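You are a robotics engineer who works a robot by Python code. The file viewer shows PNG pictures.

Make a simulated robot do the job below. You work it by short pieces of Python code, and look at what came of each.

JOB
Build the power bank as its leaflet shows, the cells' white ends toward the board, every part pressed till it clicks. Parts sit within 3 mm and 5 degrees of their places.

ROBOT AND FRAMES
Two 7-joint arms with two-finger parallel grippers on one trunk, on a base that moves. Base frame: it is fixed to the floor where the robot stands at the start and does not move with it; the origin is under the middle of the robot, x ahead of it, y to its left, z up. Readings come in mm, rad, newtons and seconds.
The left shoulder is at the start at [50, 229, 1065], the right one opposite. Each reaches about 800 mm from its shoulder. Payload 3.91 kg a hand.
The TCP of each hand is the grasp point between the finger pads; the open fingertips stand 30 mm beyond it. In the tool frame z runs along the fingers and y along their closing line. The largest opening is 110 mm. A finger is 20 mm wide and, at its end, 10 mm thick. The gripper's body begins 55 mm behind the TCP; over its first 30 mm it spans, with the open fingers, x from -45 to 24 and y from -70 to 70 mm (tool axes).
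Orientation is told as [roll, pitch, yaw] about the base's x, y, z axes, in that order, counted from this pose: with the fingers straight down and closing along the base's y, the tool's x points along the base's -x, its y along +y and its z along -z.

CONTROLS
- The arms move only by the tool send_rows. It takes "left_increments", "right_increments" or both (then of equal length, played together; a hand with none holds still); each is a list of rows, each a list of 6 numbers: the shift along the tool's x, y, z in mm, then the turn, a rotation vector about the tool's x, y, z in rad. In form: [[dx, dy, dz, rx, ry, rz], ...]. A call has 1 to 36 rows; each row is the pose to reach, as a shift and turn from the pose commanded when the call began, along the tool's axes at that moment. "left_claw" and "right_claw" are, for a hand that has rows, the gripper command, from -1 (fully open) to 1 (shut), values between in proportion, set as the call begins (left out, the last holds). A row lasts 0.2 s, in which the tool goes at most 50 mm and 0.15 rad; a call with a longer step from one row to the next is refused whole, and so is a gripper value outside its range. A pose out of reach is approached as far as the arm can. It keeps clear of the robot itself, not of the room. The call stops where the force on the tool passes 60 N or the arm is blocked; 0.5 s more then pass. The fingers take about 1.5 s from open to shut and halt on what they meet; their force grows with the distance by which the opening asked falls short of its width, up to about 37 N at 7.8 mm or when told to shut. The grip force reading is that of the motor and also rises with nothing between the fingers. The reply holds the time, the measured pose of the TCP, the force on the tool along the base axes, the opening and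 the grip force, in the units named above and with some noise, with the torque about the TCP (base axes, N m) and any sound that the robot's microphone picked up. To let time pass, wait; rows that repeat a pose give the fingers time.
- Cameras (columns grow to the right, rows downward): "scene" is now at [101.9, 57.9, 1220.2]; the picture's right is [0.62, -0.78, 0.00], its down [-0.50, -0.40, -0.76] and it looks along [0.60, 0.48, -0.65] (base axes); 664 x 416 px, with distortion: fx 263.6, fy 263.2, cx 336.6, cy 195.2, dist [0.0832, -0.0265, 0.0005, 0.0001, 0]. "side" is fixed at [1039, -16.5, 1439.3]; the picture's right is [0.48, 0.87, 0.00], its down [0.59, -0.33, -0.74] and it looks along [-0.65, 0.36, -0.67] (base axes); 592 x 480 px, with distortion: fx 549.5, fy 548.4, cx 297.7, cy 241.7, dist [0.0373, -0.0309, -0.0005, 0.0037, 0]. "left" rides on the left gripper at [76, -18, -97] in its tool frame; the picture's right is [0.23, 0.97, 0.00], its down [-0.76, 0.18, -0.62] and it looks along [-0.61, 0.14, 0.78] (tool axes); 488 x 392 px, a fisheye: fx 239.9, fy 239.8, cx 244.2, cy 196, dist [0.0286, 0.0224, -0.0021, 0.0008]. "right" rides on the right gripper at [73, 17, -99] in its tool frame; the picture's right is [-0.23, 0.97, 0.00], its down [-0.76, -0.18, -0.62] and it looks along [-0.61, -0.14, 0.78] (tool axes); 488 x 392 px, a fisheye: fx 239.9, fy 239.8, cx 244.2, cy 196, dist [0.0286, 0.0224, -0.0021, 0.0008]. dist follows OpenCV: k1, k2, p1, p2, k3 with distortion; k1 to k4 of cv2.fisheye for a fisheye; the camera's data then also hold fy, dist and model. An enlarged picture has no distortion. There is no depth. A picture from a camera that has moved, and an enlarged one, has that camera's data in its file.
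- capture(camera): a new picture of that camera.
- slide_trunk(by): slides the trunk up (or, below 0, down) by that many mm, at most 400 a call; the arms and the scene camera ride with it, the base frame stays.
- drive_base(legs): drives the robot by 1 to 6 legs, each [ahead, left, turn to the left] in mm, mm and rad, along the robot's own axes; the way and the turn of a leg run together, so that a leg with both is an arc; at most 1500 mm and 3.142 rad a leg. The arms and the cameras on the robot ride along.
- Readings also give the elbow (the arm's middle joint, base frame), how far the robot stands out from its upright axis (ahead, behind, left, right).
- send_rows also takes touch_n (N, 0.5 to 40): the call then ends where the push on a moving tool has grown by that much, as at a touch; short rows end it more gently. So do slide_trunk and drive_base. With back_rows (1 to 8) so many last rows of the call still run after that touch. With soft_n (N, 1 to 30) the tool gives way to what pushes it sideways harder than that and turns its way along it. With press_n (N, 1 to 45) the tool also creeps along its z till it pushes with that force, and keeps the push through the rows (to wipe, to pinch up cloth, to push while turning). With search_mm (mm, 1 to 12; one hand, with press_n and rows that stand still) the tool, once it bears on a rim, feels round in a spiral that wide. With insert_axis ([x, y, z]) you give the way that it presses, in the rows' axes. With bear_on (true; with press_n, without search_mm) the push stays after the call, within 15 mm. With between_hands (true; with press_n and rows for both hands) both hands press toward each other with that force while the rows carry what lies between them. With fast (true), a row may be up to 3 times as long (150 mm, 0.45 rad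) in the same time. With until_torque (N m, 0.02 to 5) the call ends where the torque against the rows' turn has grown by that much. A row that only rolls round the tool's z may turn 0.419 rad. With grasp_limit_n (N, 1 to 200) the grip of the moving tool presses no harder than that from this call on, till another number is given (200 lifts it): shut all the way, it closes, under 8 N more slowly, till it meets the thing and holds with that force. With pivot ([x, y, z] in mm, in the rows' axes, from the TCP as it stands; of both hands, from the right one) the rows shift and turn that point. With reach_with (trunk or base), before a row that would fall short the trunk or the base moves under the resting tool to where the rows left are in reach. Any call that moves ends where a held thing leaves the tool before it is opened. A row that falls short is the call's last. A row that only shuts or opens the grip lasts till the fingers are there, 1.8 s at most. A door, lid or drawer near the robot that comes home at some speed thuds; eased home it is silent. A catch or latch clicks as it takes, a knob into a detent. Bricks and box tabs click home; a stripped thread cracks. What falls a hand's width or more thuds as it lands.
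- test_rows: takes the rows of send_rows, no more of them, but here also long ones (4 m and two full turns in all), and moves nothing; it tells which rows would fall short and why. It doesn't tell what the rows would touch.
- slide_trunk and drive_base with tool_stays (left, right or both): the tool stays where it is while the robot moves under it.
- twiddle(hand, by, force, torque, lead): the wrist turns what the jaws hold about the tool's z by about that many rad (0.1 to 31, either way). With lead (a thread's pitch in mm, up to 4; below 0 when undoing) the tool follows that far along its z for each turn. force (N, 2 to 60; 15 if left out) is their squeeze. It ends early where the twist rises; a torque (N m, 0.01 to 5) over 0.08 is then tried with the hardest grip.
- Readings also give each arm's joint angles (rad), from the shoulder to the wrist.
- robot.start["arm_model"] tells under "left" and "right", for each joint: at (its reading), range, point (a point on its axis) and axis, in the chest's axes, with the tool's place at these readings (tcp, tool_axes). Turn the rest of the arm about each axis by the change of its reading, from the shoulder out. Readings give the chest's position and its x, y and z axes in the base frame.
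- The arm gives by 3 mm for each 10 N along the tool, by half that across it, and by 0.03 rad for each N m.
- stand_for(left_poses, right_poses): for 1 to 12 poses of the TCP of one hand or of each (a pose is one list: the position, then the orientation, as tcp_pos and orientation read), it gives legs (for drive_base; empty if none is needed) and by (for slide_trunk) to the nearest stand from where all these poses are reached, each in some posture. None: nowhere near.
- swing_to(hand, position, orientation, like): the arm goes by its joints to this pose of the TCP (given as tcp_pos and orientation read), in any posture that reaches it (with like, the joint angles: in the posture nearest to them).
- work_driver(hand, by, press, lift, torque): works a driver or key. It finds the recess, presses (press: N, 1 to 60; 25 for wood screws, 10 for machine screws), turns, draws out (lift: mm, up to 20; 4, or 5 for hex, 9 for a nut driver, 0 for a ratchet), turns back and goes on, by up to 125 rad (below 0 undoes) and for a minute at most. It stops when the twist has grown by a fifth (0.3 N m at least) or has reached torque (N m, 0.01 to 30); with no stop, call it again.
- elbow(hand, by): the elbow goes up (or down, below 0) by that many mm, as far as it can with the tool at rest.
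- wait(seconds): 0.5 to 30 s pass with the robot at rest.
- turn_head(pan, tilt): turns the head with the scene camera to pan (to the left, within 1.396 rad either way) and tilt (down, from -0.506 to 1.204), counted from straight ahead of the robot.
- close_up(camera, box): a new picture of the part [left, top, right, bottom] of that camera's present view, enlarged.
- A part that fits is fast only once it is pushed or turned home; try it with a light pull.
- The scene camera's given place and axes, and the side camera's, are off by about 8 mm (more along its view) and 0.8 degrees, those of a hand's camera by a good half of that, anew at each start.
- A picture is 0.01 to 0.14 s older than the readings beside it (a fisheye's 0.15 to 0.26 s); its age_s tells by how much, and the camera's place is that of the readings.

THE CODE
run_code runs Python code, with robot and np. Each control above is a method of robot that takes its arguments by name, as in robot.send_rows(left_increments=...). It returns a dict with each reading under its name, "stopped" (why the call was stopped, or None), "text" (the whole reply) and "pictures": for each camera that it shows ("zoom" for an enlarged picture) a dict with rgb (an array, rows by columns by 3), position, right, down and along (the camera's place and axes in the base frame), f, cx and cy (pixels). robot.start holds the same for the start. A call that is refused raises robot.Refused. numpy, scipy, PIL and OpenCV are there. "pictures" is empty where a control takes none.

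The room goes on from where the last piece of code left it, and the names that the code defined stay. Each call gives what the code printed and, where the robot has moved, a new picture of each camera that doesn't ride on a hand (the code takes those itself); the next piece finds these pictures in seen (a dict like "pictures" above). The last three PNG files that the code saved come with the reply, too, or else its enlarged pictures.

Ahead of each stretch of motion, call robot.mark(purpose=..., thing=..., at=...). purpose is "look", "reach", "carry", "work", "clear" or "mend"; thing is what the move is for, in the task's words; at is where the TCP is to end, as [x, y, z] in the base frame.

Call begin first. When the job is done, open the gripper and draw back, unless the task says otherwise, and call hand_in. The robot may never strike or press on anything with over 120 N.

Request:
begin()

```text
The code runs in /workdir/runs/start0.
clock: 0.0
left_tcp_pos: [270.3, 396.9, 999.0]
left_orientation: [-0.001, 0.0, 0.002]
left_force: [-0.7, 0.2, -0.7]
left_moment: [-0.01, 0.0, 0.01]
left_finger_gap: 110.1
left_finger_force: 0.0
left_joint angles: [1.508, -0.349, 1.033, 2.232, 1.283, 2.011, 1.21]
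left_elbow: [348.7, 137.8, 1060.3]
right_tcp_pos: [447.8, 4.5, 1084.4]
right_orientation: [-0.002, -0.002, 0.0]
right_force: [-0.1, -1.0, 0.6]
right_moment: [0.01, 0.02, 0.03]
right_finger_gap: 109.9
right_finger_force: 0.0
right_joint angles: [1.859, 0.14, -1.278, 1.318, -1.36, 1.957, -1.878]
right_elbow: [343.7, -256.0, 1159.0]
trunk travel left (down, up): [-285.0, 218.0]
robot x, y, heading: [-2.4, -2.5, -0.001]
stands out: [493.0, 295.0, 468.0, 320.0]
chest position: [0.2, -0.0, 1064.0]
chest axes: [[1.0, 0.0, 0.0], [0.0, 1.0, 0.0], [0.0, 0.0, 1.0]]
head pan, tilt: [0.674, 0.702]
at 0 s; pictures: scene, side
```

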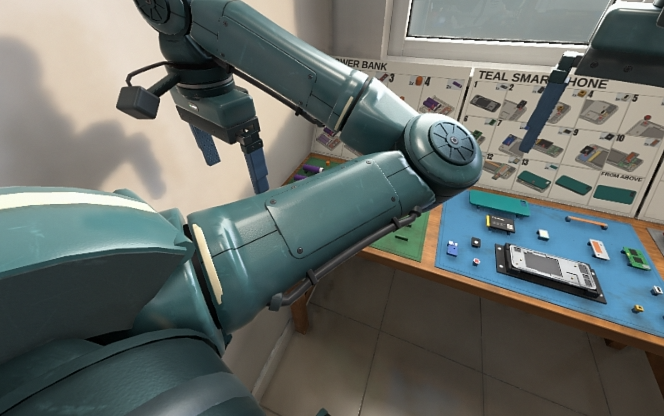

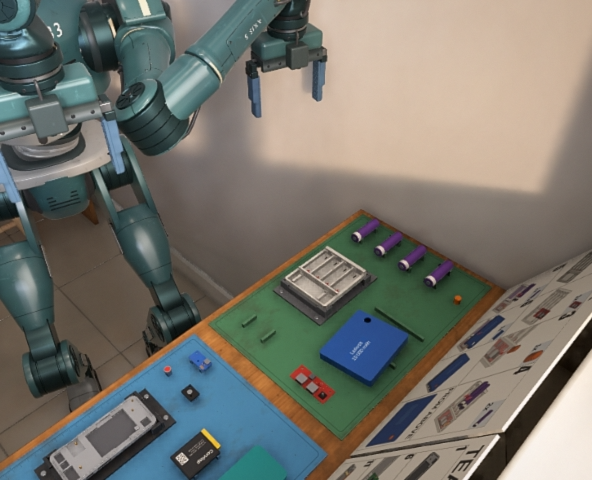

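```python
from PIL import Image
import cv2
def save(p,name,scale=1):
    im=Image.fromarray(p['rgb'])
    if scale!=1: im=im.resize((int(im.width*scale),int(im.height*scale)),Image.LANCZOS)
    im.save(name)
print(robot.start.keys())
print(robot.start['arm_model'])
r=robot.close_up(camera='side',box=[200,190,510,440]); z=r['pictures']['zoom']; print(r['text']); print({k:v for k,v in z.items() if k!='rgb'}, z['rgb'].shape)
save(z,'a.png')
r=robot.capture(camera='left'); save(r['pictures']['left'],'b.png',2);print({k:v for k,v in r['pictures']['left'].items() if k!='rgb'})
r=robot.capture(camera='right'); save(r['pictures']['right'],'c.png',2)
```

```text
dict_keys(['stopped', 'text', 'clock', 'left_tcp_pos', 'left_orientation', 'left_force', 'left_moment', 'left_finger_gap', 'left_finger_force', 'left_joint angles', 'left_elbow', 'right_tcp_pos', 'right_orientation', 'right_force', 'right_moment', 'right_finger_gap', 'right_finger_force', 'right_joint angles', 'right_elbow', 'trunk travel left (down, up)', 'robot x, y, heading', 'stands out', 'chest position', 'chest axes', 'head pan, tilt', 'pictures', 'arm_model'])
{'left': {'at': [1.50849, -0.34959, 1.03236, 2.23263, 1.28282, 2.00992, 1.21004], 'range': [[-1.15192, 2.96706], [-0.40143, 2.56563], [-2.56563, 2.56563], [0.03491, 2.51327], [-2.86234, 2.86234], [-2.00713, 2.00713], [-3.00197, 3.00197]], 'point': [[50.0, 164.6, 0.0], [50.0, 229.0, 0.0], [137.2, 197.1, -5.4], [347.2, 138.9, -8.3], [335.3, 224.7, 37.7], [270.1, 397.5, 124.4], [270.1, 397.5, 69.4]], 'axis': [[0.0, -1.0, 0.0], [0.0623, 0.0, 0.9981], [-0.9377, 0.3426, 0.0585], [-0.1218, -0.4817, 0.8678], [0.3194, -0.8468, -0.4252], [-0.9356, -0.353, 0.0], [0.0001, 0.0, 1.0]], 'slides': [False, False, False, False, False, False, False], 'tcp': [270.1, 397.5, -65.6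], 'tool_axes': [[-1.0, 0.0001, 0.0001], [0.0001, 1.0, 0.0], [-0.0001, 0.0, -1.0]]}, 'right': {'at': [1.85878, 0.13875, -1.27688, 1.31842, -1.36031, 1.95582, -1.87815], 'range': [[-1.15192, 2.96706], [-0.40143, 2.56563], [-2.56563, 2.56563], [0.03491, 2.51327], [-2.86234, 2.86234], [-2.00713, 2.00713], [-3.00197, 3.00197]], 'point': [[50.0, -164.6, 0.0], [50.0, -229.0, 0.0], [138.3, -241.9, 26.2], [345.3, -252.9, 93.5], [390.4, -175.6, 133.5], [447.6, 4.6, 210.1], [447.6, 4.6, 155.1]], 'axis': [[0.0, -1.0, 0.0], [0.2841, 0.0, -0.9588], [0.9496, -0.1384, 0.2813], [-0.3103, -0.2869, 0.9063], [0.2804, 0.8833, 0.3757], [-0.9531, 0.3026, 0.0001], [0.0, 0.0001, -1.0]], 'slides': [False, False, False, False, False, False, False], 'tcp': [447.6, 4.7, 20.1], 'tool_axes': [[-1.0, 0.0001, 0.0], [0.0001, 1.0, 0.0001], [0.0, 0.0001, -1.0]]}}
1.92 times; it has an f, cx and cy of its own
{'position': array([1039. ,  -16.5, 1439.3]), 'right': array([0.4844, 0.8748, 0.    ]), 'down': array([ 0.5877, -0.3254, -0.7407]), 'along': array([-0.648 ,  0.3588, -0.6718]), 'f': 1055.8, 'cx': 187.8, 'cy': 100.7, 'age_s': 0.03} (483, 592, 3)
{'position': array([ 194. ,  380.5, 1095.3]), 'right': array([-2.273e-01,  9.739e-01, -6.000e-04]), 'down': array([0.7617, 0.1782, 0.623 ]), 'along': array([ 0.6068,  0.1411, -0.7823]), 'f': 239.9, 'cx': 244.2, 'cy': 196.0, 'fy': 239.8, 'dist': array([ 0.0286,  0.0224, -0.0021,  0.0008]), 'model': 'fisheye', 'age_s': 0.159}
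at 0 s; pictures: a.png, b.png, c.png
```

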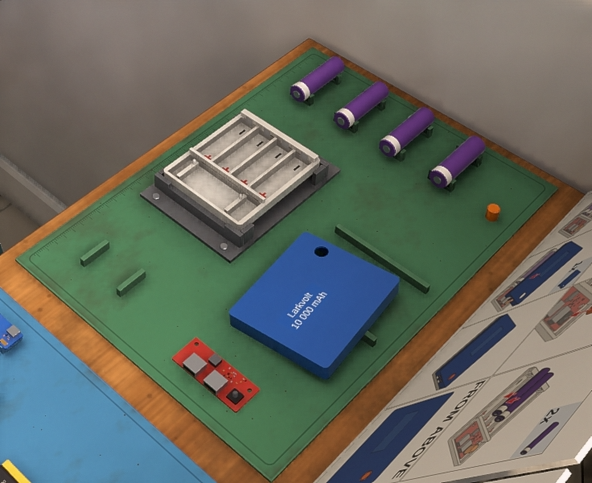

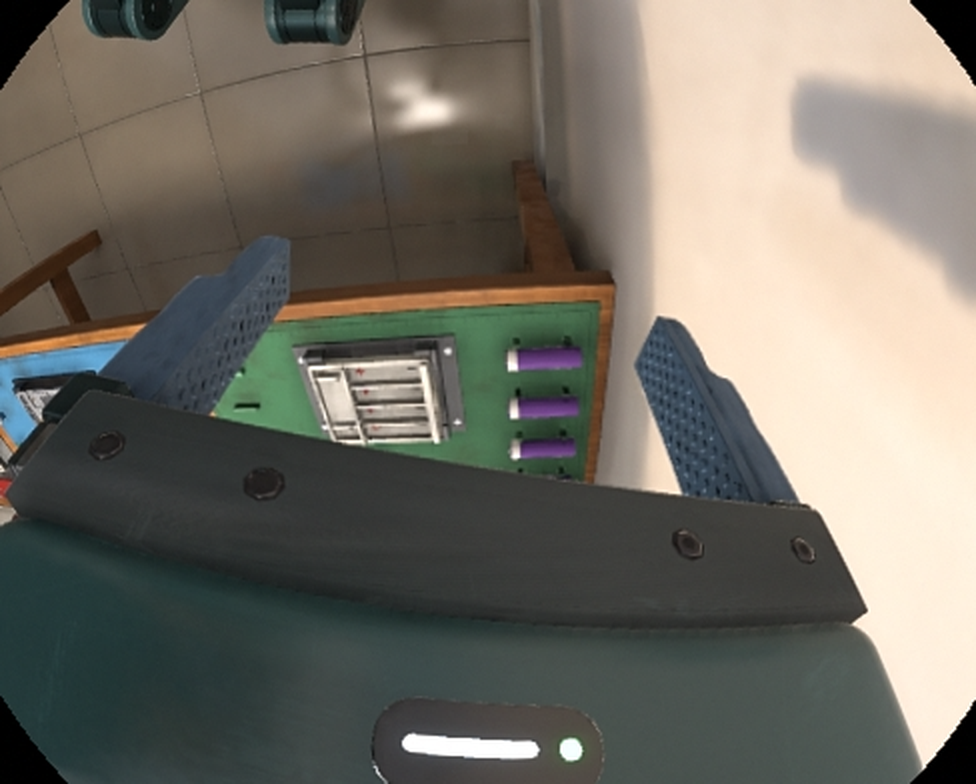

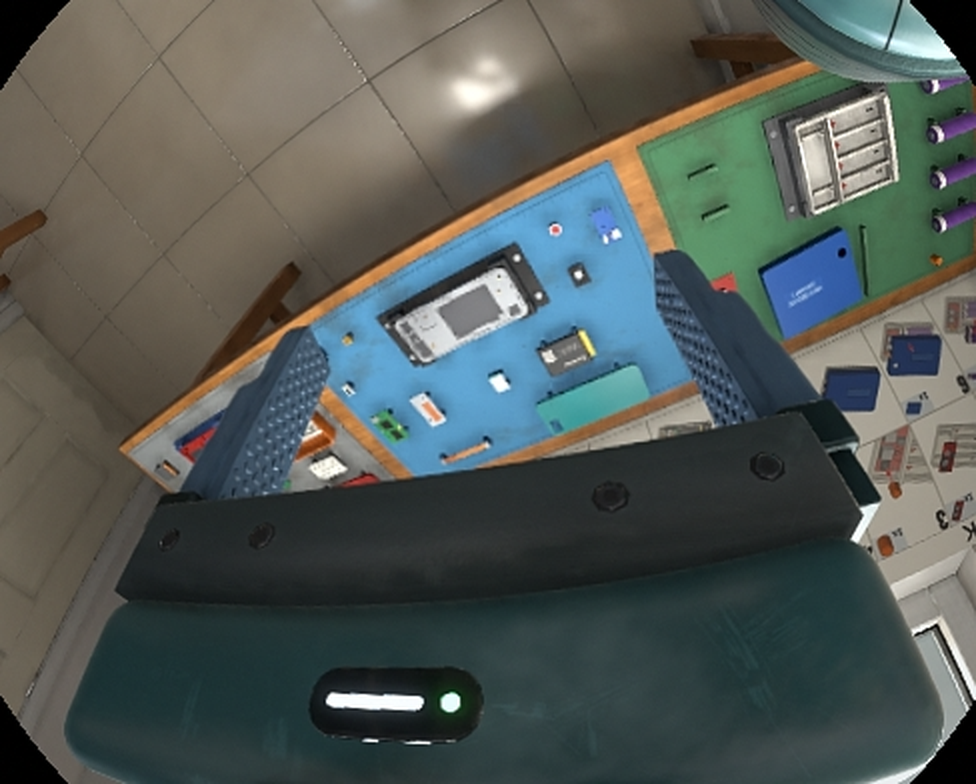

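```python
def zoom(cam,box,name,scale=1):
    r=robot.close_up(camera=cam,box=box); z=r['pictures']['zoom']; save(z,name,scale); return z
z1=zoom('scene',[300,45,480,185],'a.png',1.5)
z2=zoom('side',[340,240,592,480],'b.png',2)
z3=zoom('right',[380,110,488,300],'c.png',2)
```

```text
at 0 s; pictures: a.png, b.png, c.png
```

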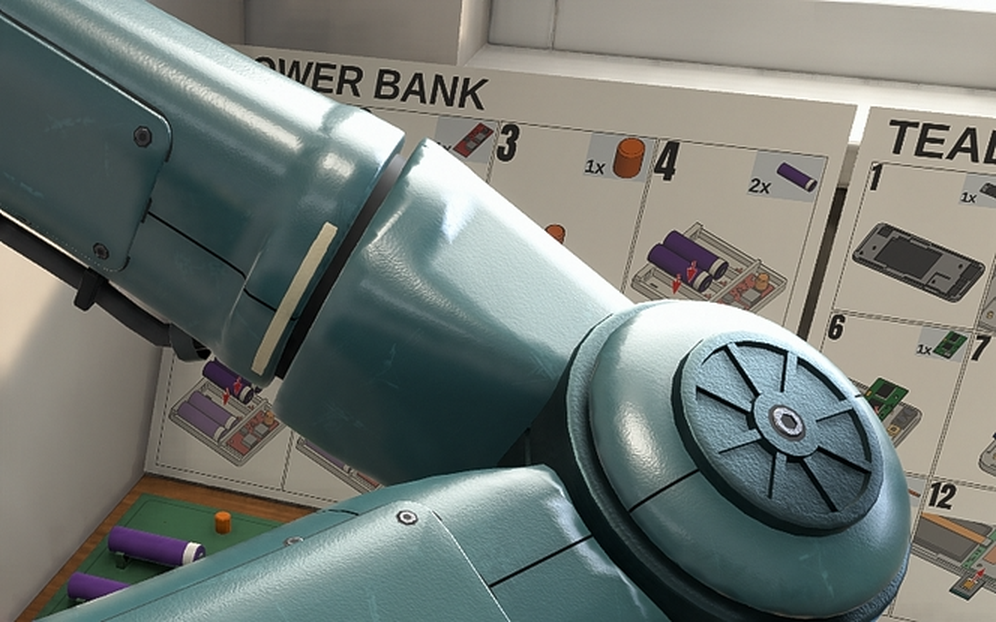

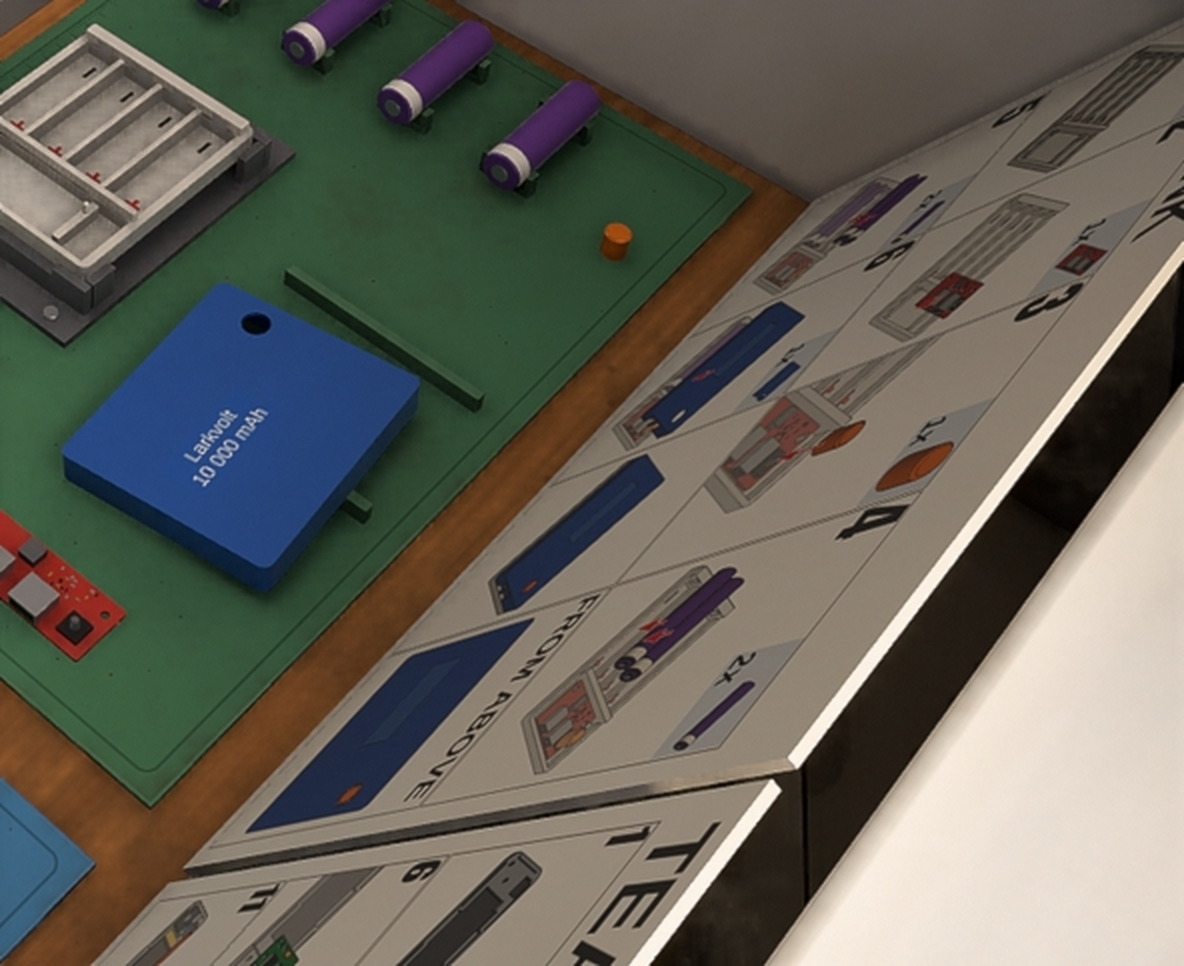

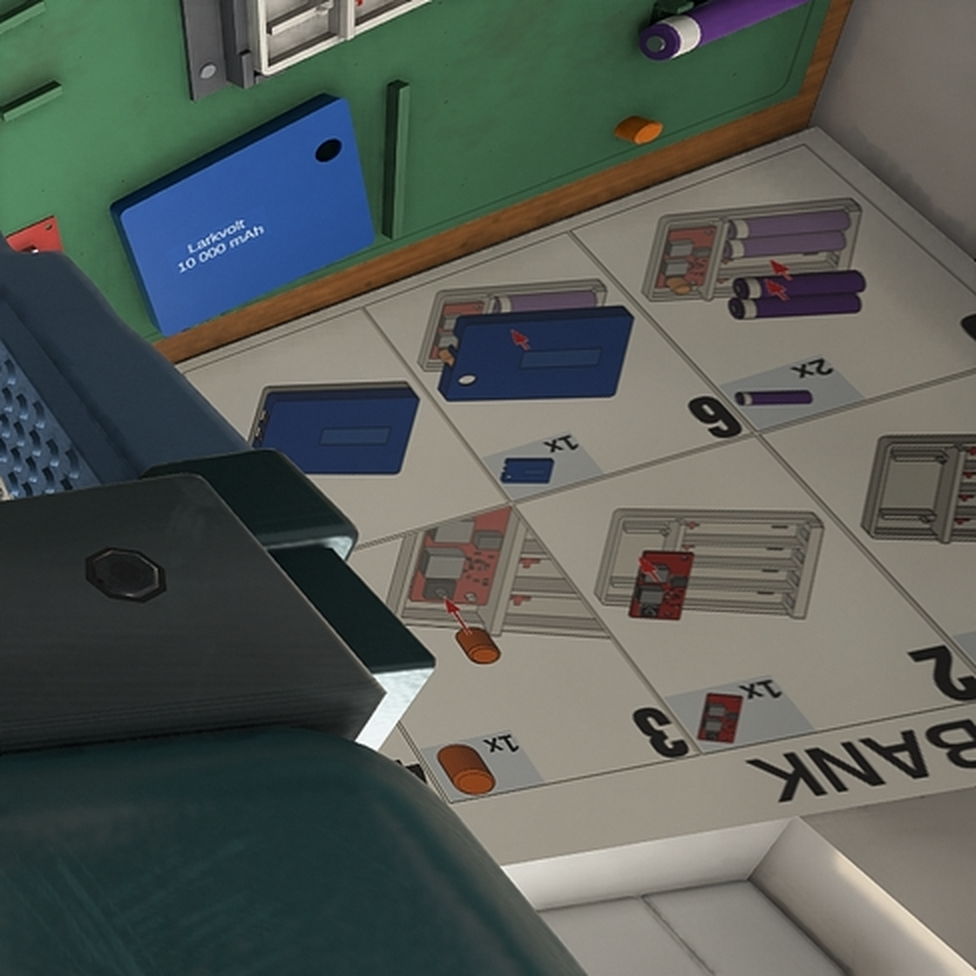

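```python
zs_shell=zoom('side',[268,235,383,332],'a.png',2)
zs_board=zoom('side',[275,350,355,415],'b.png',2)
zr_shell=zoom('right',[370,30,470,120],'c.png',2)
for z in (zs_shell,zs_board,zr_shell): print({k:v for k,v in z.items() if k!='rgb'}, z['rgb'].shape)
```

```text
{'position': array([1039. ,  -16.5, 1439.3]), 'right': array([0.4844, 0.8748, 0.    ]), 'down': array([ 0.5877, -0.3254, -0.7407]), 'along': array([-0.648 ,  0.3588, -0.6718]), 'f': 2727.5, 'cx': 158.6, 'cy': 33.4, 'age_s': 0.03} (483, 592, 3)
{'position': array([1039. ,  -16.5, 1439.3]), 'right': array([0.4844, 0.8748, 0.    ]), 'down': array([ 0.5877, -0.3254, -0.7407]), 'along': array([-0.648 ,  0.3588, -0.6718]), 'f': 4071.4, 'cx': 169.3, 'cy': -801.7, 'age_s': 0.03} (483, 592, 3)
{'position': array([ 373.8,   22.2, 1181.9]), 'right': array([0.2279, 0.9737, 0.    ]), 'down': array([ 0.7619, -0.1783,  0.6227]), 'along': array([ 0.6063, -0.1419, -0.7825]), 'f': 497.7, 'cx': -294.5, 'cy': 620.5, 'age_s': 0.247} (488, 488, 3)
at 0 s; pictures: a.png, b.png, c.png
```

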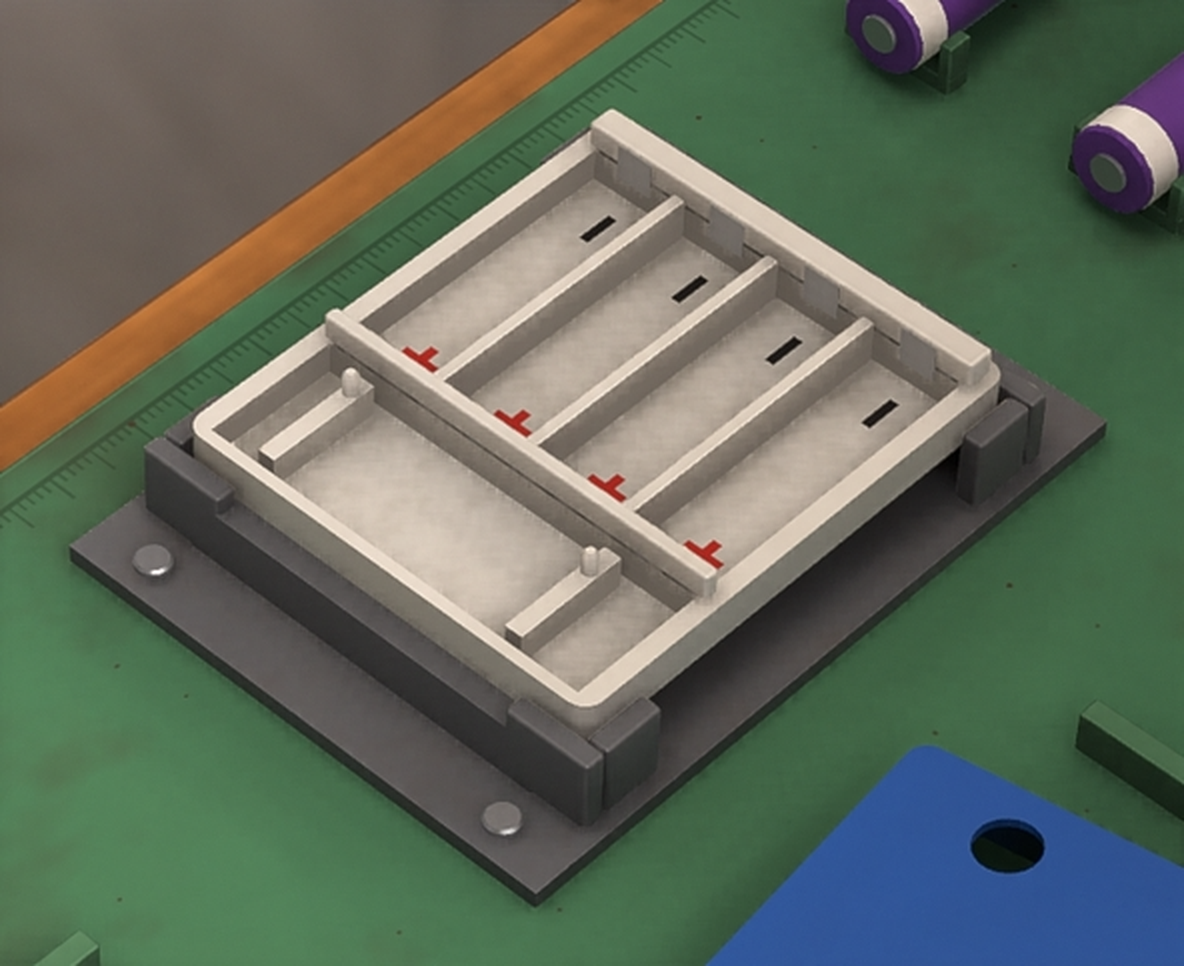

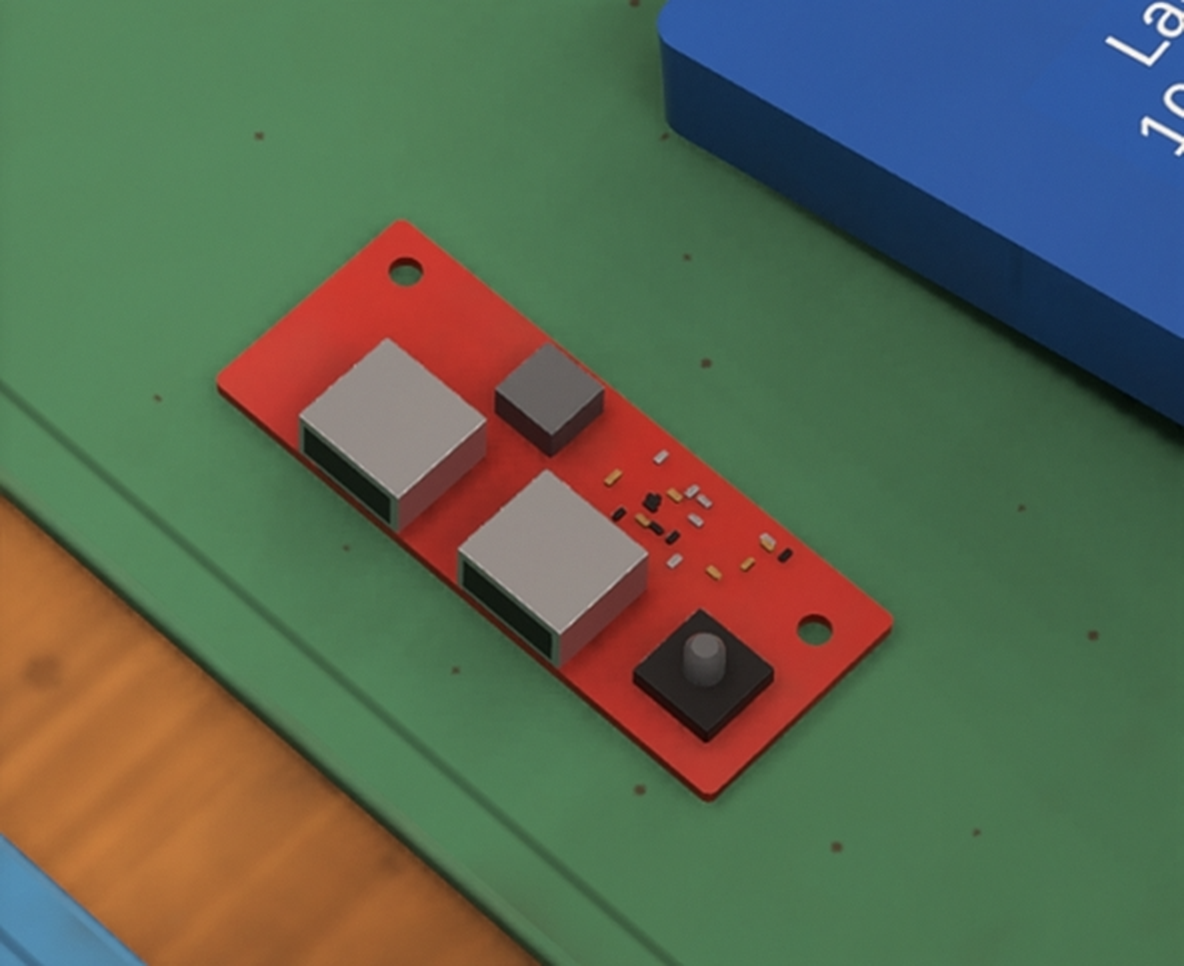

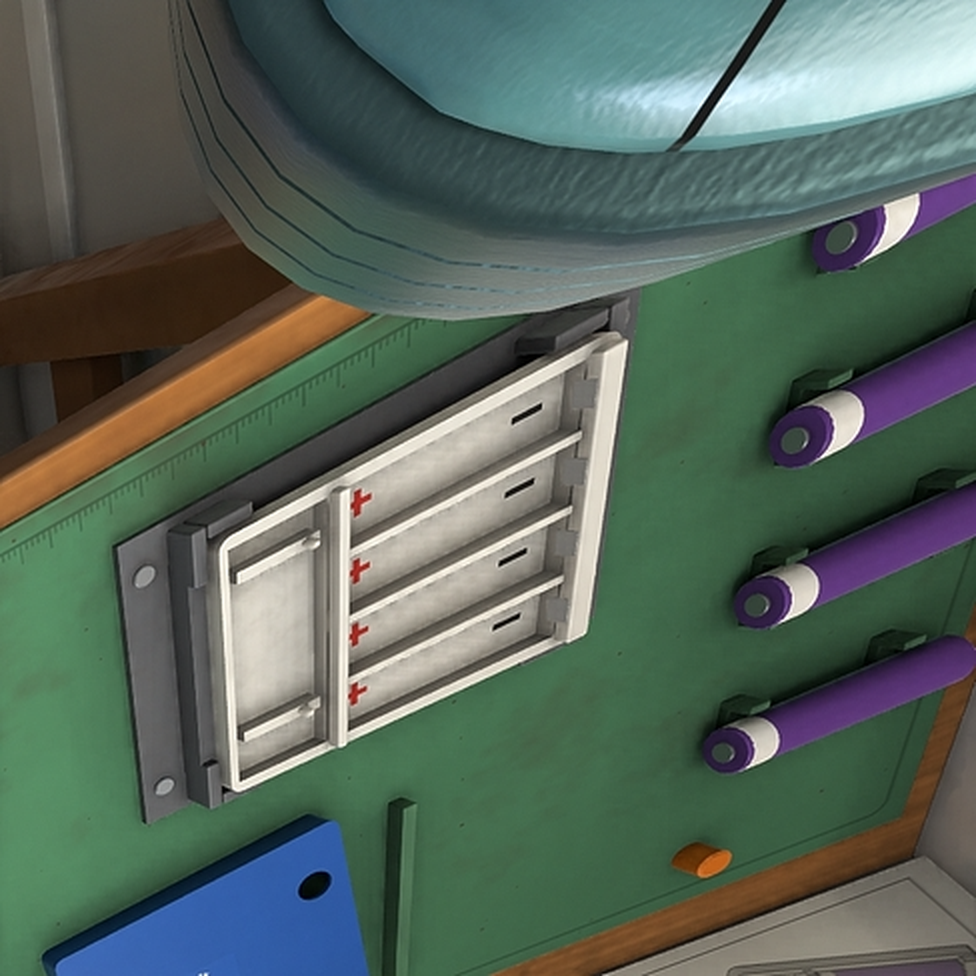

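```python
zl_shell=zoom('left',[135,145,245,235],'a.png',2)
zs_lid=zoom('side',[310,295,430,395],'b.png',2)
zs_cells=zoom('side',[340,205,475,315],'c.png',2)
for z in (zl_shell,zs_lid,zs_cells): print({k:v for k,v in z.items() if k!='rgb'}, z['rgb'].shape)
```

```text
{'position': array([ 194. ,  380.5, 1095.3]), 'right': array([-2.273e-01,  9.739e-01, -6.000e-04]), 'down': array([0.7617, 0.1782, 0.623 ]), 'along': array([ 0.6068,  0.1411, -0.7823]), 'f': 983.0, 'cx': 484.3, 'cy': 270.9, 'age_s': 0.159} (488, 488, 3)
{'position': array([1039. ,  -16.5, 1439.3]), 'right': array([0.4844, 0.8748, 0.    ]), 'down': array([ 0.5877, -0.3254, -0.7407]), 'along': array([-0.648 ,  0.3588, -0.6718]), 'f': 2652.0, 'cx': -51.0, 'cy': -256.9, 'age_s': 0.03} (483, 592, 3)
{'position': array([1039. ,  -16.5, 1439.3]), 'right': array([0.4844, 0.8748, 0.    ]), 'down': array([ 0.5877, -0.3254, -0.7407]), 'along': array([-0.648 ,  0.3588, -0.6718]), 'f': 2408.9, 'cx': -182.6, 'cy': 160.8, 'age_s': 0.03} (483, 592, 3)
at 0 s; pictures: a.png, b.png, c.png
```

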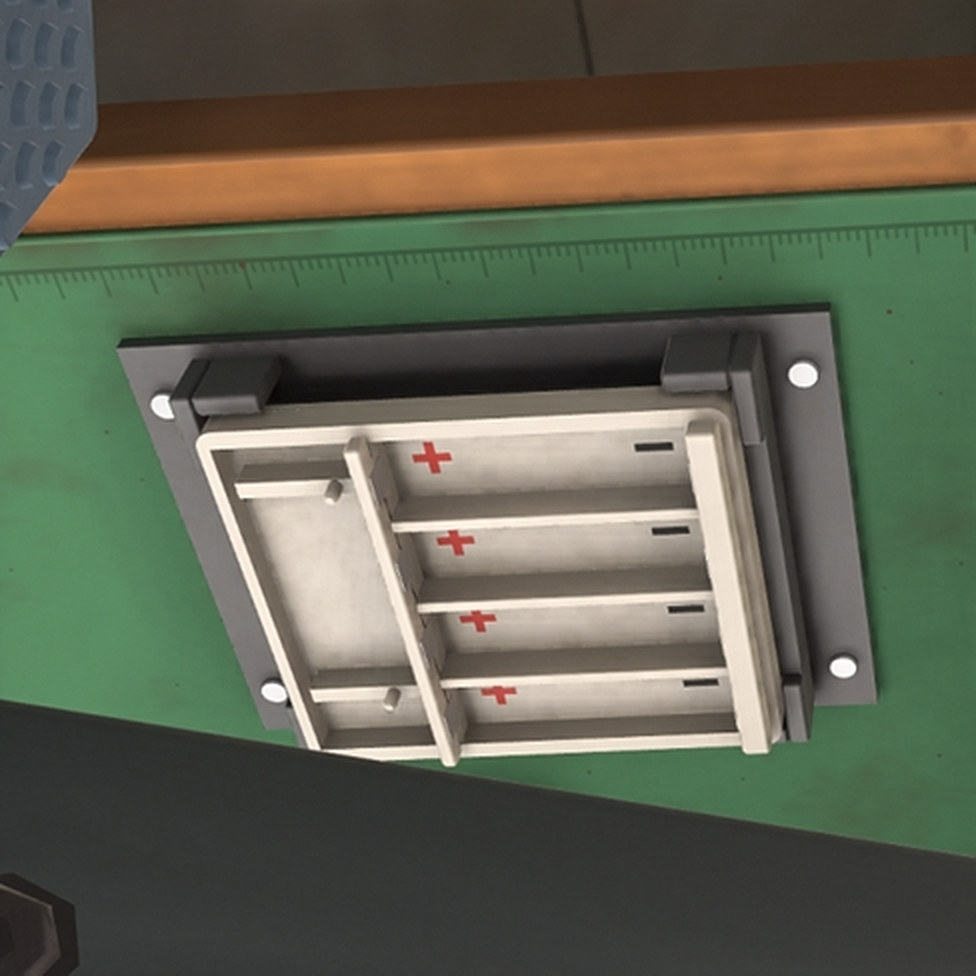

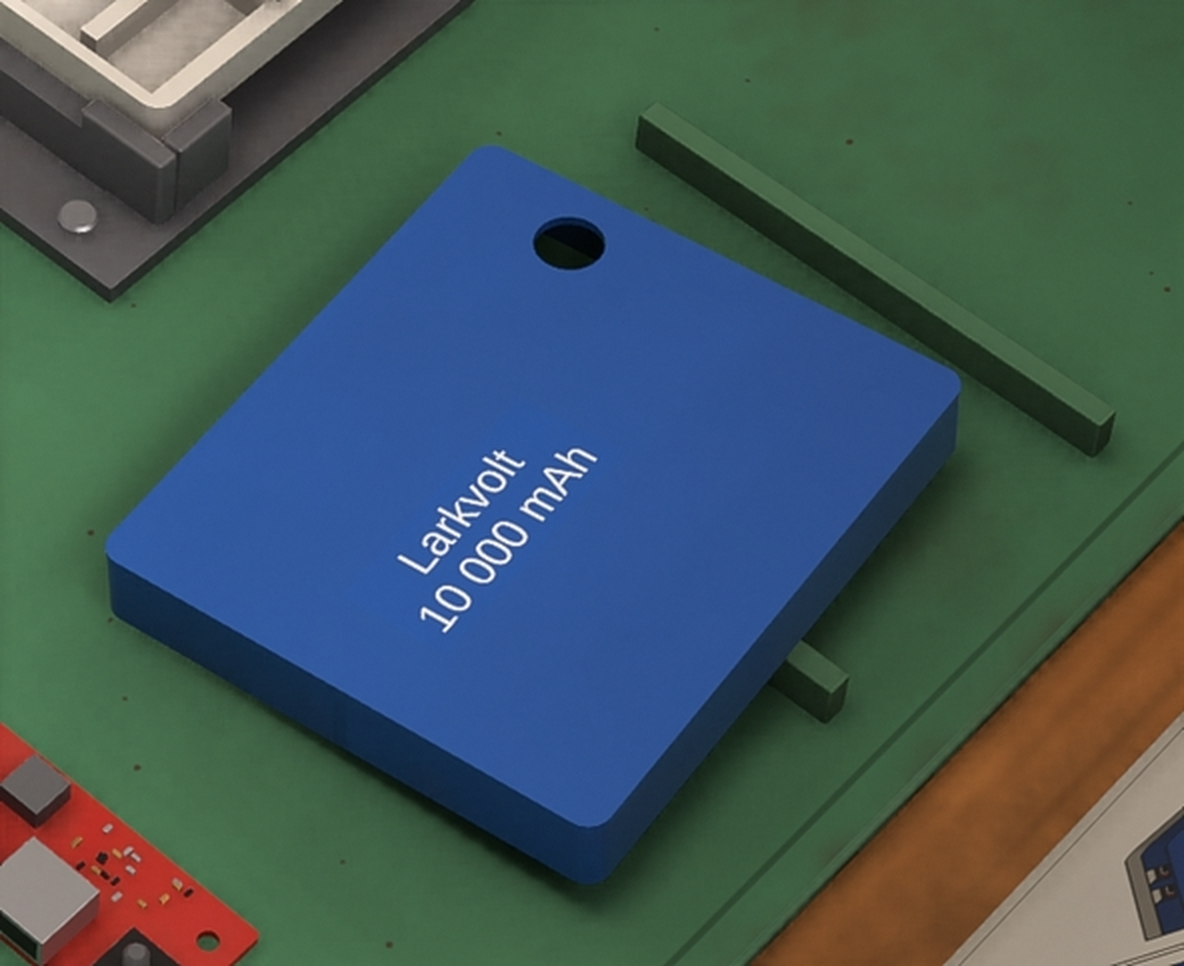

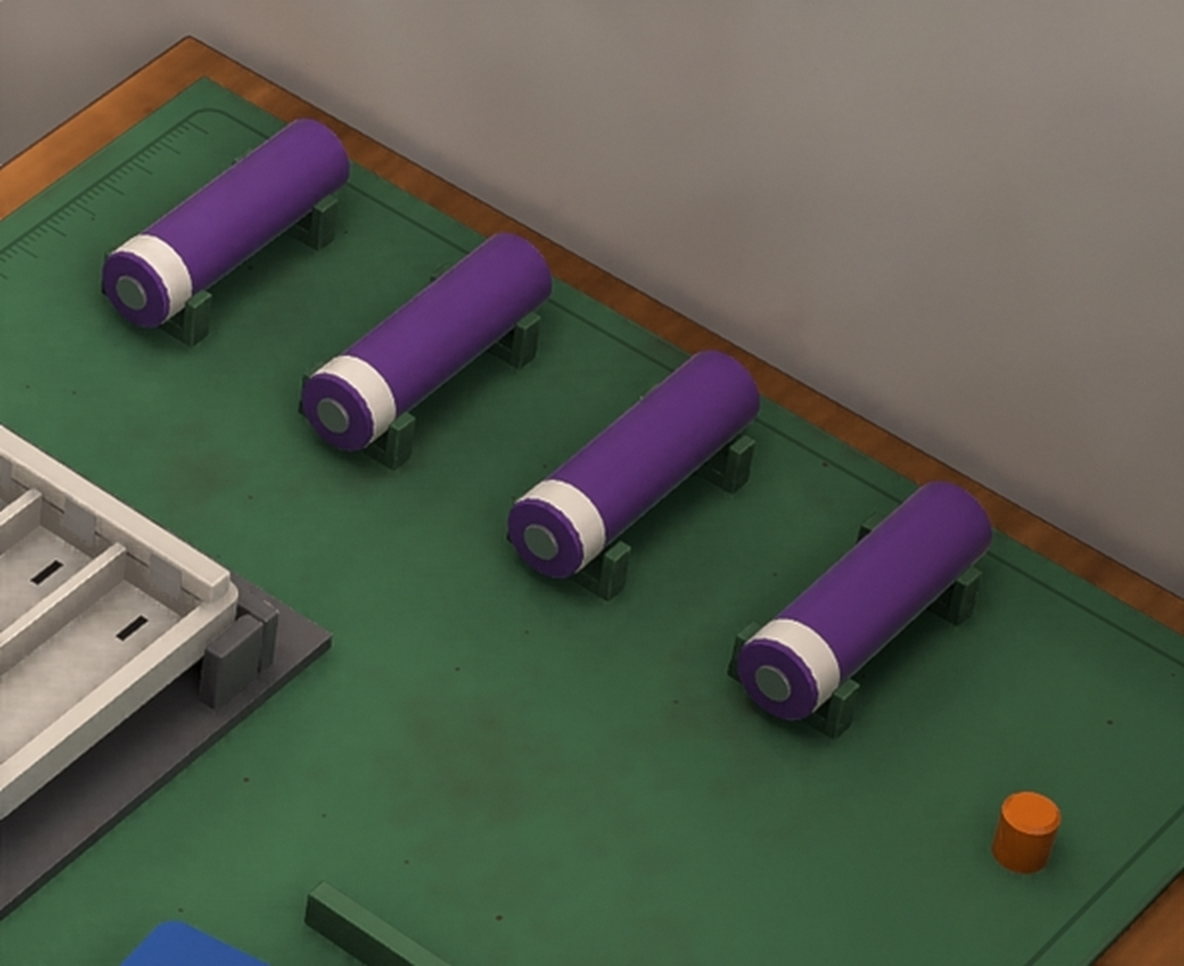

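```python
from scipy.spatial.transform import Rotation as Rot
from scipy.optimize import least_squares
np.set_printoptions(precision=2,suppress=True,linewidth=150)
def camR(p):
    R=np.stack([p['right'],p['down'],p['along']],1).astype(float)
    U,_,Vt=np.linalg.svd(R); return U@Vt
def ray(p,u,v,s=2):
    u=(u+0.5)/s-0.5; v=(v+0.5)/s-0.5
    d=camR(p)@np.array([(u-p['cx'])/p['f'],(v-p['cy'])/p['f'],1]); return np.array(p['position'],float),d/np.linalg.norm(d)
def tri(rs):
    A=np.zeros((3,3));b=np.zeros(3)
    for o,d in rs:
        M=np.eye(3)-np.outer(d,d);A+=M;b+=M@o
    X=np.linalg.solve(A,b)
    return X,[float(np.linalg.norm(np.cross(X-o,d)).round(1)) for o,d in rs]
def onz(p,u,v,z,s=2):
    o,d=ray(p,u,v,s);return o+d*(z-o[2])/d[2]
F={
'screwA':[(zs_shell,153,560),(zr_shell,145,577),(zl_shell,164,406)],
'screwB':[(zs_shell,502,818),(zr_shell,165,787),(zl_shell,273,691)],
'pinA':[(zs_shell,351,372),(zr_shell,318,540),(zl_shell,332,499)],
'pinB':[(zs_shell,591,550),(zr_shell,318,703),(zl_shell,390,707)],
'plateA':[(zs_shell,70,547),(zr_shell,117,546),(zl_shell,118,348)],
'minus1':[(zs_shell,598,229),(zr_shell,526,414),(zl_shell,654,447)],
'minus2':[(zs_shell,689,289),(zr_shell,519,488),(zl_shell,671,531)],
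'minus3':[(zs_shell,784,350),(zr_shell,513,557),(zl_shell,686,609)],
'minus4':[(zs_shell,880,413),(zr_shell,507,622),(zl_shell,701,683)],
'lidhole':[(zs_shell,1008,846),(zr_shell,315,885)],
'cap':[(zs_cells,1031,812),(zr_shell,715,863)],
'c1':[(zs_cells,130,293),(zr_shell,841,237)],
'c2':[(zs_cells,332,415),(zr_shell,794,440)],
'c3':[(zs_cells,540,542),(zr_shell,757,604)],
'c4':[(zs_cells,772,684),(zr_shell,723,752)],
}
for k,v in F.items(): print(k,*tri([ray(*a) for a in v]))
```

```text
screwA [467.98 268.59 749.26] [2.1, 4.0, 2.7]
screwB [546.72 291.99 749.65] [2.2, 3.8, 2.1]
pinA [465.15 309.2  772.85] [2.3, 3.8, 2.1]
pinB [520.09 324.07 773.53] [3.0, 4.1, 1.5]
plateA [456.46 258.51 746.84] [2.1, 3.8, 2.3]
minus1 [445.68 371.53 761.54] [2.6, 4.2, 2.2]
minus2 [466.82 377.79 761.7 ] [2.8, 4.1, 2.0]
minus3 [487.96 384.11 761.9 ] [2.7, 4.1, 1.9]
minus4 [509.18 390.4  762.1 ] [2.8, 4.0, 1.8]
lidhole [599.26 355.38 761.65] [2.8, 2.8]
cap [628.59 515.59 758.59] [3.6, 3.6]
c1 [423.58 446.21 760.37] [3.7, 3.7]
c2 [475.57 461.61 760.5 ] [3.5, 3.5]
c3 [525.98 476.98 760.17] [3.6, 3.6]
c4 [579.45 492.74 760.22] [3.7, 3.7]
at 0 s; pictures: none, as the robot has not moved
```

```python
def proj(p,X):
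    X=np.asarray(X,float); c=(X-np.array(p['position']))@camR(p)
    if 'dist' in p and p.get('model')=='fisheye':
        r=np.hypot(c[...,0],c[...,1]); th=np.arctan2(r,c[...,2]);k=p['dist']
        td=th*(1+k[0]*th**2+k[1]*th**4+k[2]*th**6+k[3]*th**8)
        return np.stack([p['cx']+p['f']*td*c[...,0]/r,p['cy']+p['fy']*td*c[...,1]/r],-1)
    x=c[...,0]/c[...,2];y=c[...,1]/c[...,2]
    if 'dist' in p:
        k1,k2,p1,p2,k3=p['dist'];r2=x*x+y*y;g=1+k1*r2+k2*r2*r2+k3*r2**3
        x,y=x*g+2*p1*x*y+p2*(r2+2*x*x),y*g+p1*(r2+2*y*y)+2*p2*x*y
    return np.stack([p['cx']+p['f']*x,p['cy']+p.get('fy',p['f'])*y],-1)
TH=np.radians(16.5); U=np.array([np.cos(TH),np.sin(TH),0]); V=np.array([-np.sin(TH),np.cos(TH),0]); Z=np.array([0,0,1.])
def uv(X): X=np.asarray(X); return np.array([X@U,X@V,X[2]])
def B(u,v,z): return u*U+v*V+z*Z
zs_all=robot.close_up(camera='side',box=[200,190,510,440])['pictures']['zoom']
for n,(a,b) in dict(tablecorner=(310,38),matc0=(16,260),matc1=(316,48),matc2=(558,187),matc3=(274,479)).items(): print(n,uv(onz(zs_all,a,b,743,1)))
for k,v in F.items(): print(k,uv(tri([ray(*a) for a in v])[0]))
print('leaf bl',uv(onz(z2,810,200,742)),uv(onz(z3,816,127,742)),'br',uv(onz(z2,186,868,742)))
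X,e=tri([ray(z2,792,765),ray(z1,857,104,1.5)]);print('leaf top right',uv(X),e)
for n,(a,b) in dict(b0=(402,217),b1=(214,384),b2=(709,799),b3=(897,622),h1=(405,271),h2=(814,629)).items(): print(n,uv(onz(zs_board,a,b,745)))
for n,(a,b,c,d) in dict(l0=(486,140,341,95),l1=(100,548,112,209),l2=(598,835,161,336),l3=(968,378,375,243)).items():
    X,e=tri([ray(zs_lid,a,b),ray(z3,c,d)]);print(n,uv(X),e)
zw=zoom('left',[220,0,360,160],'a.png',2)
zw2=zoom('scene',[200,260,360,416],'b.png',1.5)
zr_lid=zoom('right',[345,95,445,180],'c.png',2)
```

```text
tablecorner [475.94 396.34 743.  ]
matc0 [490.03  -7.25 743.  ]
matc1 [490.97 387.92 743.  ]
matc2 [771.96 387.73 743.  ]
matc3 [774.28  -3.53 743.  ]
screwA [525.   124.61 749.26]
screwB [607.14 124.69 749.65]
pinA [533.81 164.35 772.85]
pinB [590.72 163.01 773.53]
plateA [511.09 118.23 746.84]
minus1 [532.85 229.65 761.54]
minus2 [554.89 229.65 761.7 ]
minus3 [576.96 229.7  761.9 ]
minus4 [599.09 229.71 762.1 ]
lidhole [675.52 170.55 761.65]
cap [749.14 315.83 758.59]
c1 [532.87 307.53 760.37]
c2 [587.1  307.53 760.5 ]
c3 [639.79 307.95 760.17]
c4 [695.53 307.87 760.22]
leaf bl [792.31 399.73 742.  ] [807.45 414.38 742.  ] br [795.97 -13.81 742.  ]
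leaf top right [ 947.92  -18.94 1014.16] [4.9, 4.9]
b0 [652.71  42.69 745.  ]
b1 [653.21  15.2  745.  ]
b2 [720.08  15.58 745.  ]
b3 [720.02  42.72 745.  ]
h1 [657.48  38.22 745.  ]
h2 [714.77  36.47 745.  ]
l0 [649.84 179.32 758.37] [1.9, 1.9]
l1 [659.39  72.4  755.15] [0.4, 0.4]
l2 [752.02  81.35 765.49] [1.3, 1.3]
l3 [741.51 188.21 769.14] [2.7, 2.7]
at 0 s; pictures: a.png, b.png, c.png
```

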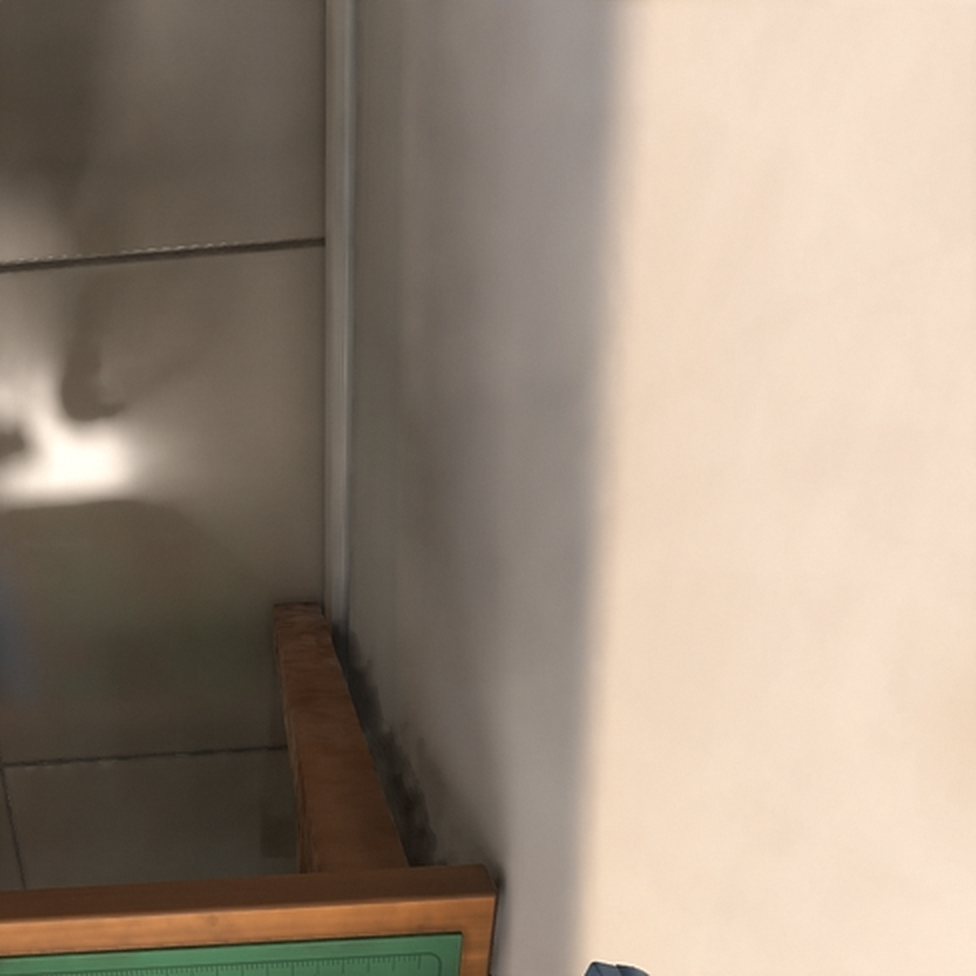

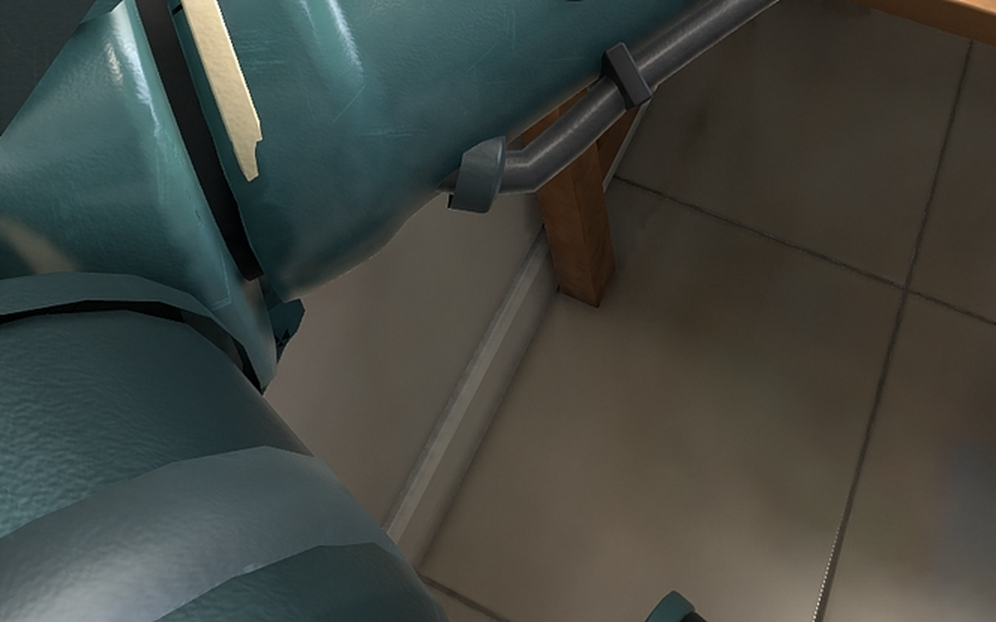

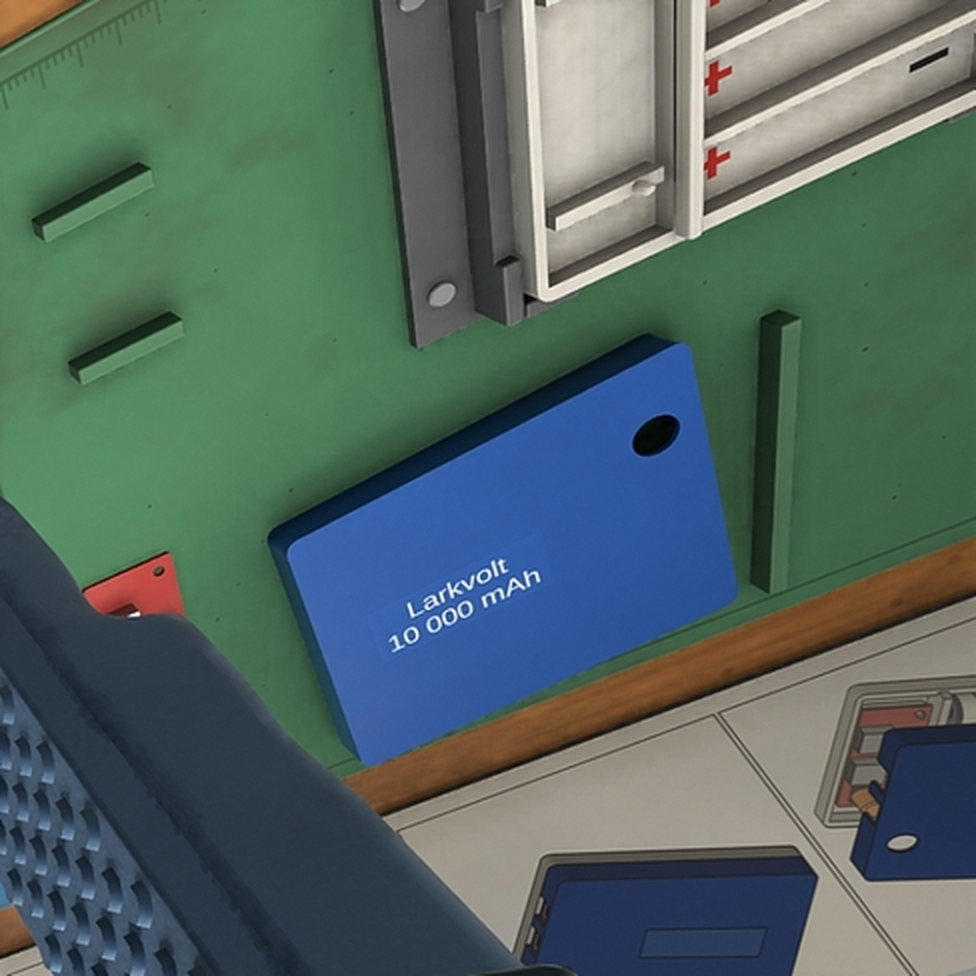

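```python
print('skirting',uv(onz(zw,326,20,0)),uv(onz(zw,325,590,0)),uv(onz(zw2,420,575,0,1.5)),uv(onz(zw2,555,292,0,1.5)))
print('skirting top',uv(onz(zw,354,20,80)),uv(onz(zw,349,590,80)))
s=robot.start
print('ltcp',uv(s['left_tcp_pos']),'rtcp',uv(s['right_tcp_pos']),'lsh',uv([50,229,1065]),'rsh',uv([50,-229,1065]))
def rect(p,O,a,b,w,h,k):
    jj,ii=np.meshgrid(np.arange(int(w*k)),np.arange(int(h*k)))
    X=O+a*(jj[...,None]/k)+b*(ii[...,None]/k)
    m=proj(p,X).astype(np.float32)
    return cv2.remap(p['rgb'],m[...,0],m[...,1],cv2.INTER_CUBIC)
top=B(948,410,1014);dn=B(795-948,0,742-1014);L=np.linalg.norm(dn);dn/=L
tiles=[robot.close_up(camera='side',box=[x,y,x+100,y+81])['pictures']['zoom'] for x in (330,410,492) for y in (240,300,350,399)]
out=np.zeros((int(L*3),440*3,3),np.uint8)
for t in tiles:
    im=rect(t,top,-V,dn,440,L,3); m=cv2.erode((im.sum(2)>0).astype(np.uint8),np.ones((9,9)))>0; out[m]=im[m]
Image.fromarray(np.clip(out*1.5,0,255).astype(np.uint8)).save('a.png')
```

```text
skirting [123.26 398.5    0.  ] [501.88 400.29   0.  ] [260.57 386.11   0.  ] [524.07 393.93   0.  ]
skirting top [136.87 411.16  80.  ] [487.97 415.25  80.  ]
ltcp [371.89 303.79 999.  ] rtcp [ 430.64 -122.87 1084.4 ] lsh [ 112.98  205.37 1065.  ] rsh [ -17.1  -233.77 1065.  ]
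at 0 s; pictures: a.png
```

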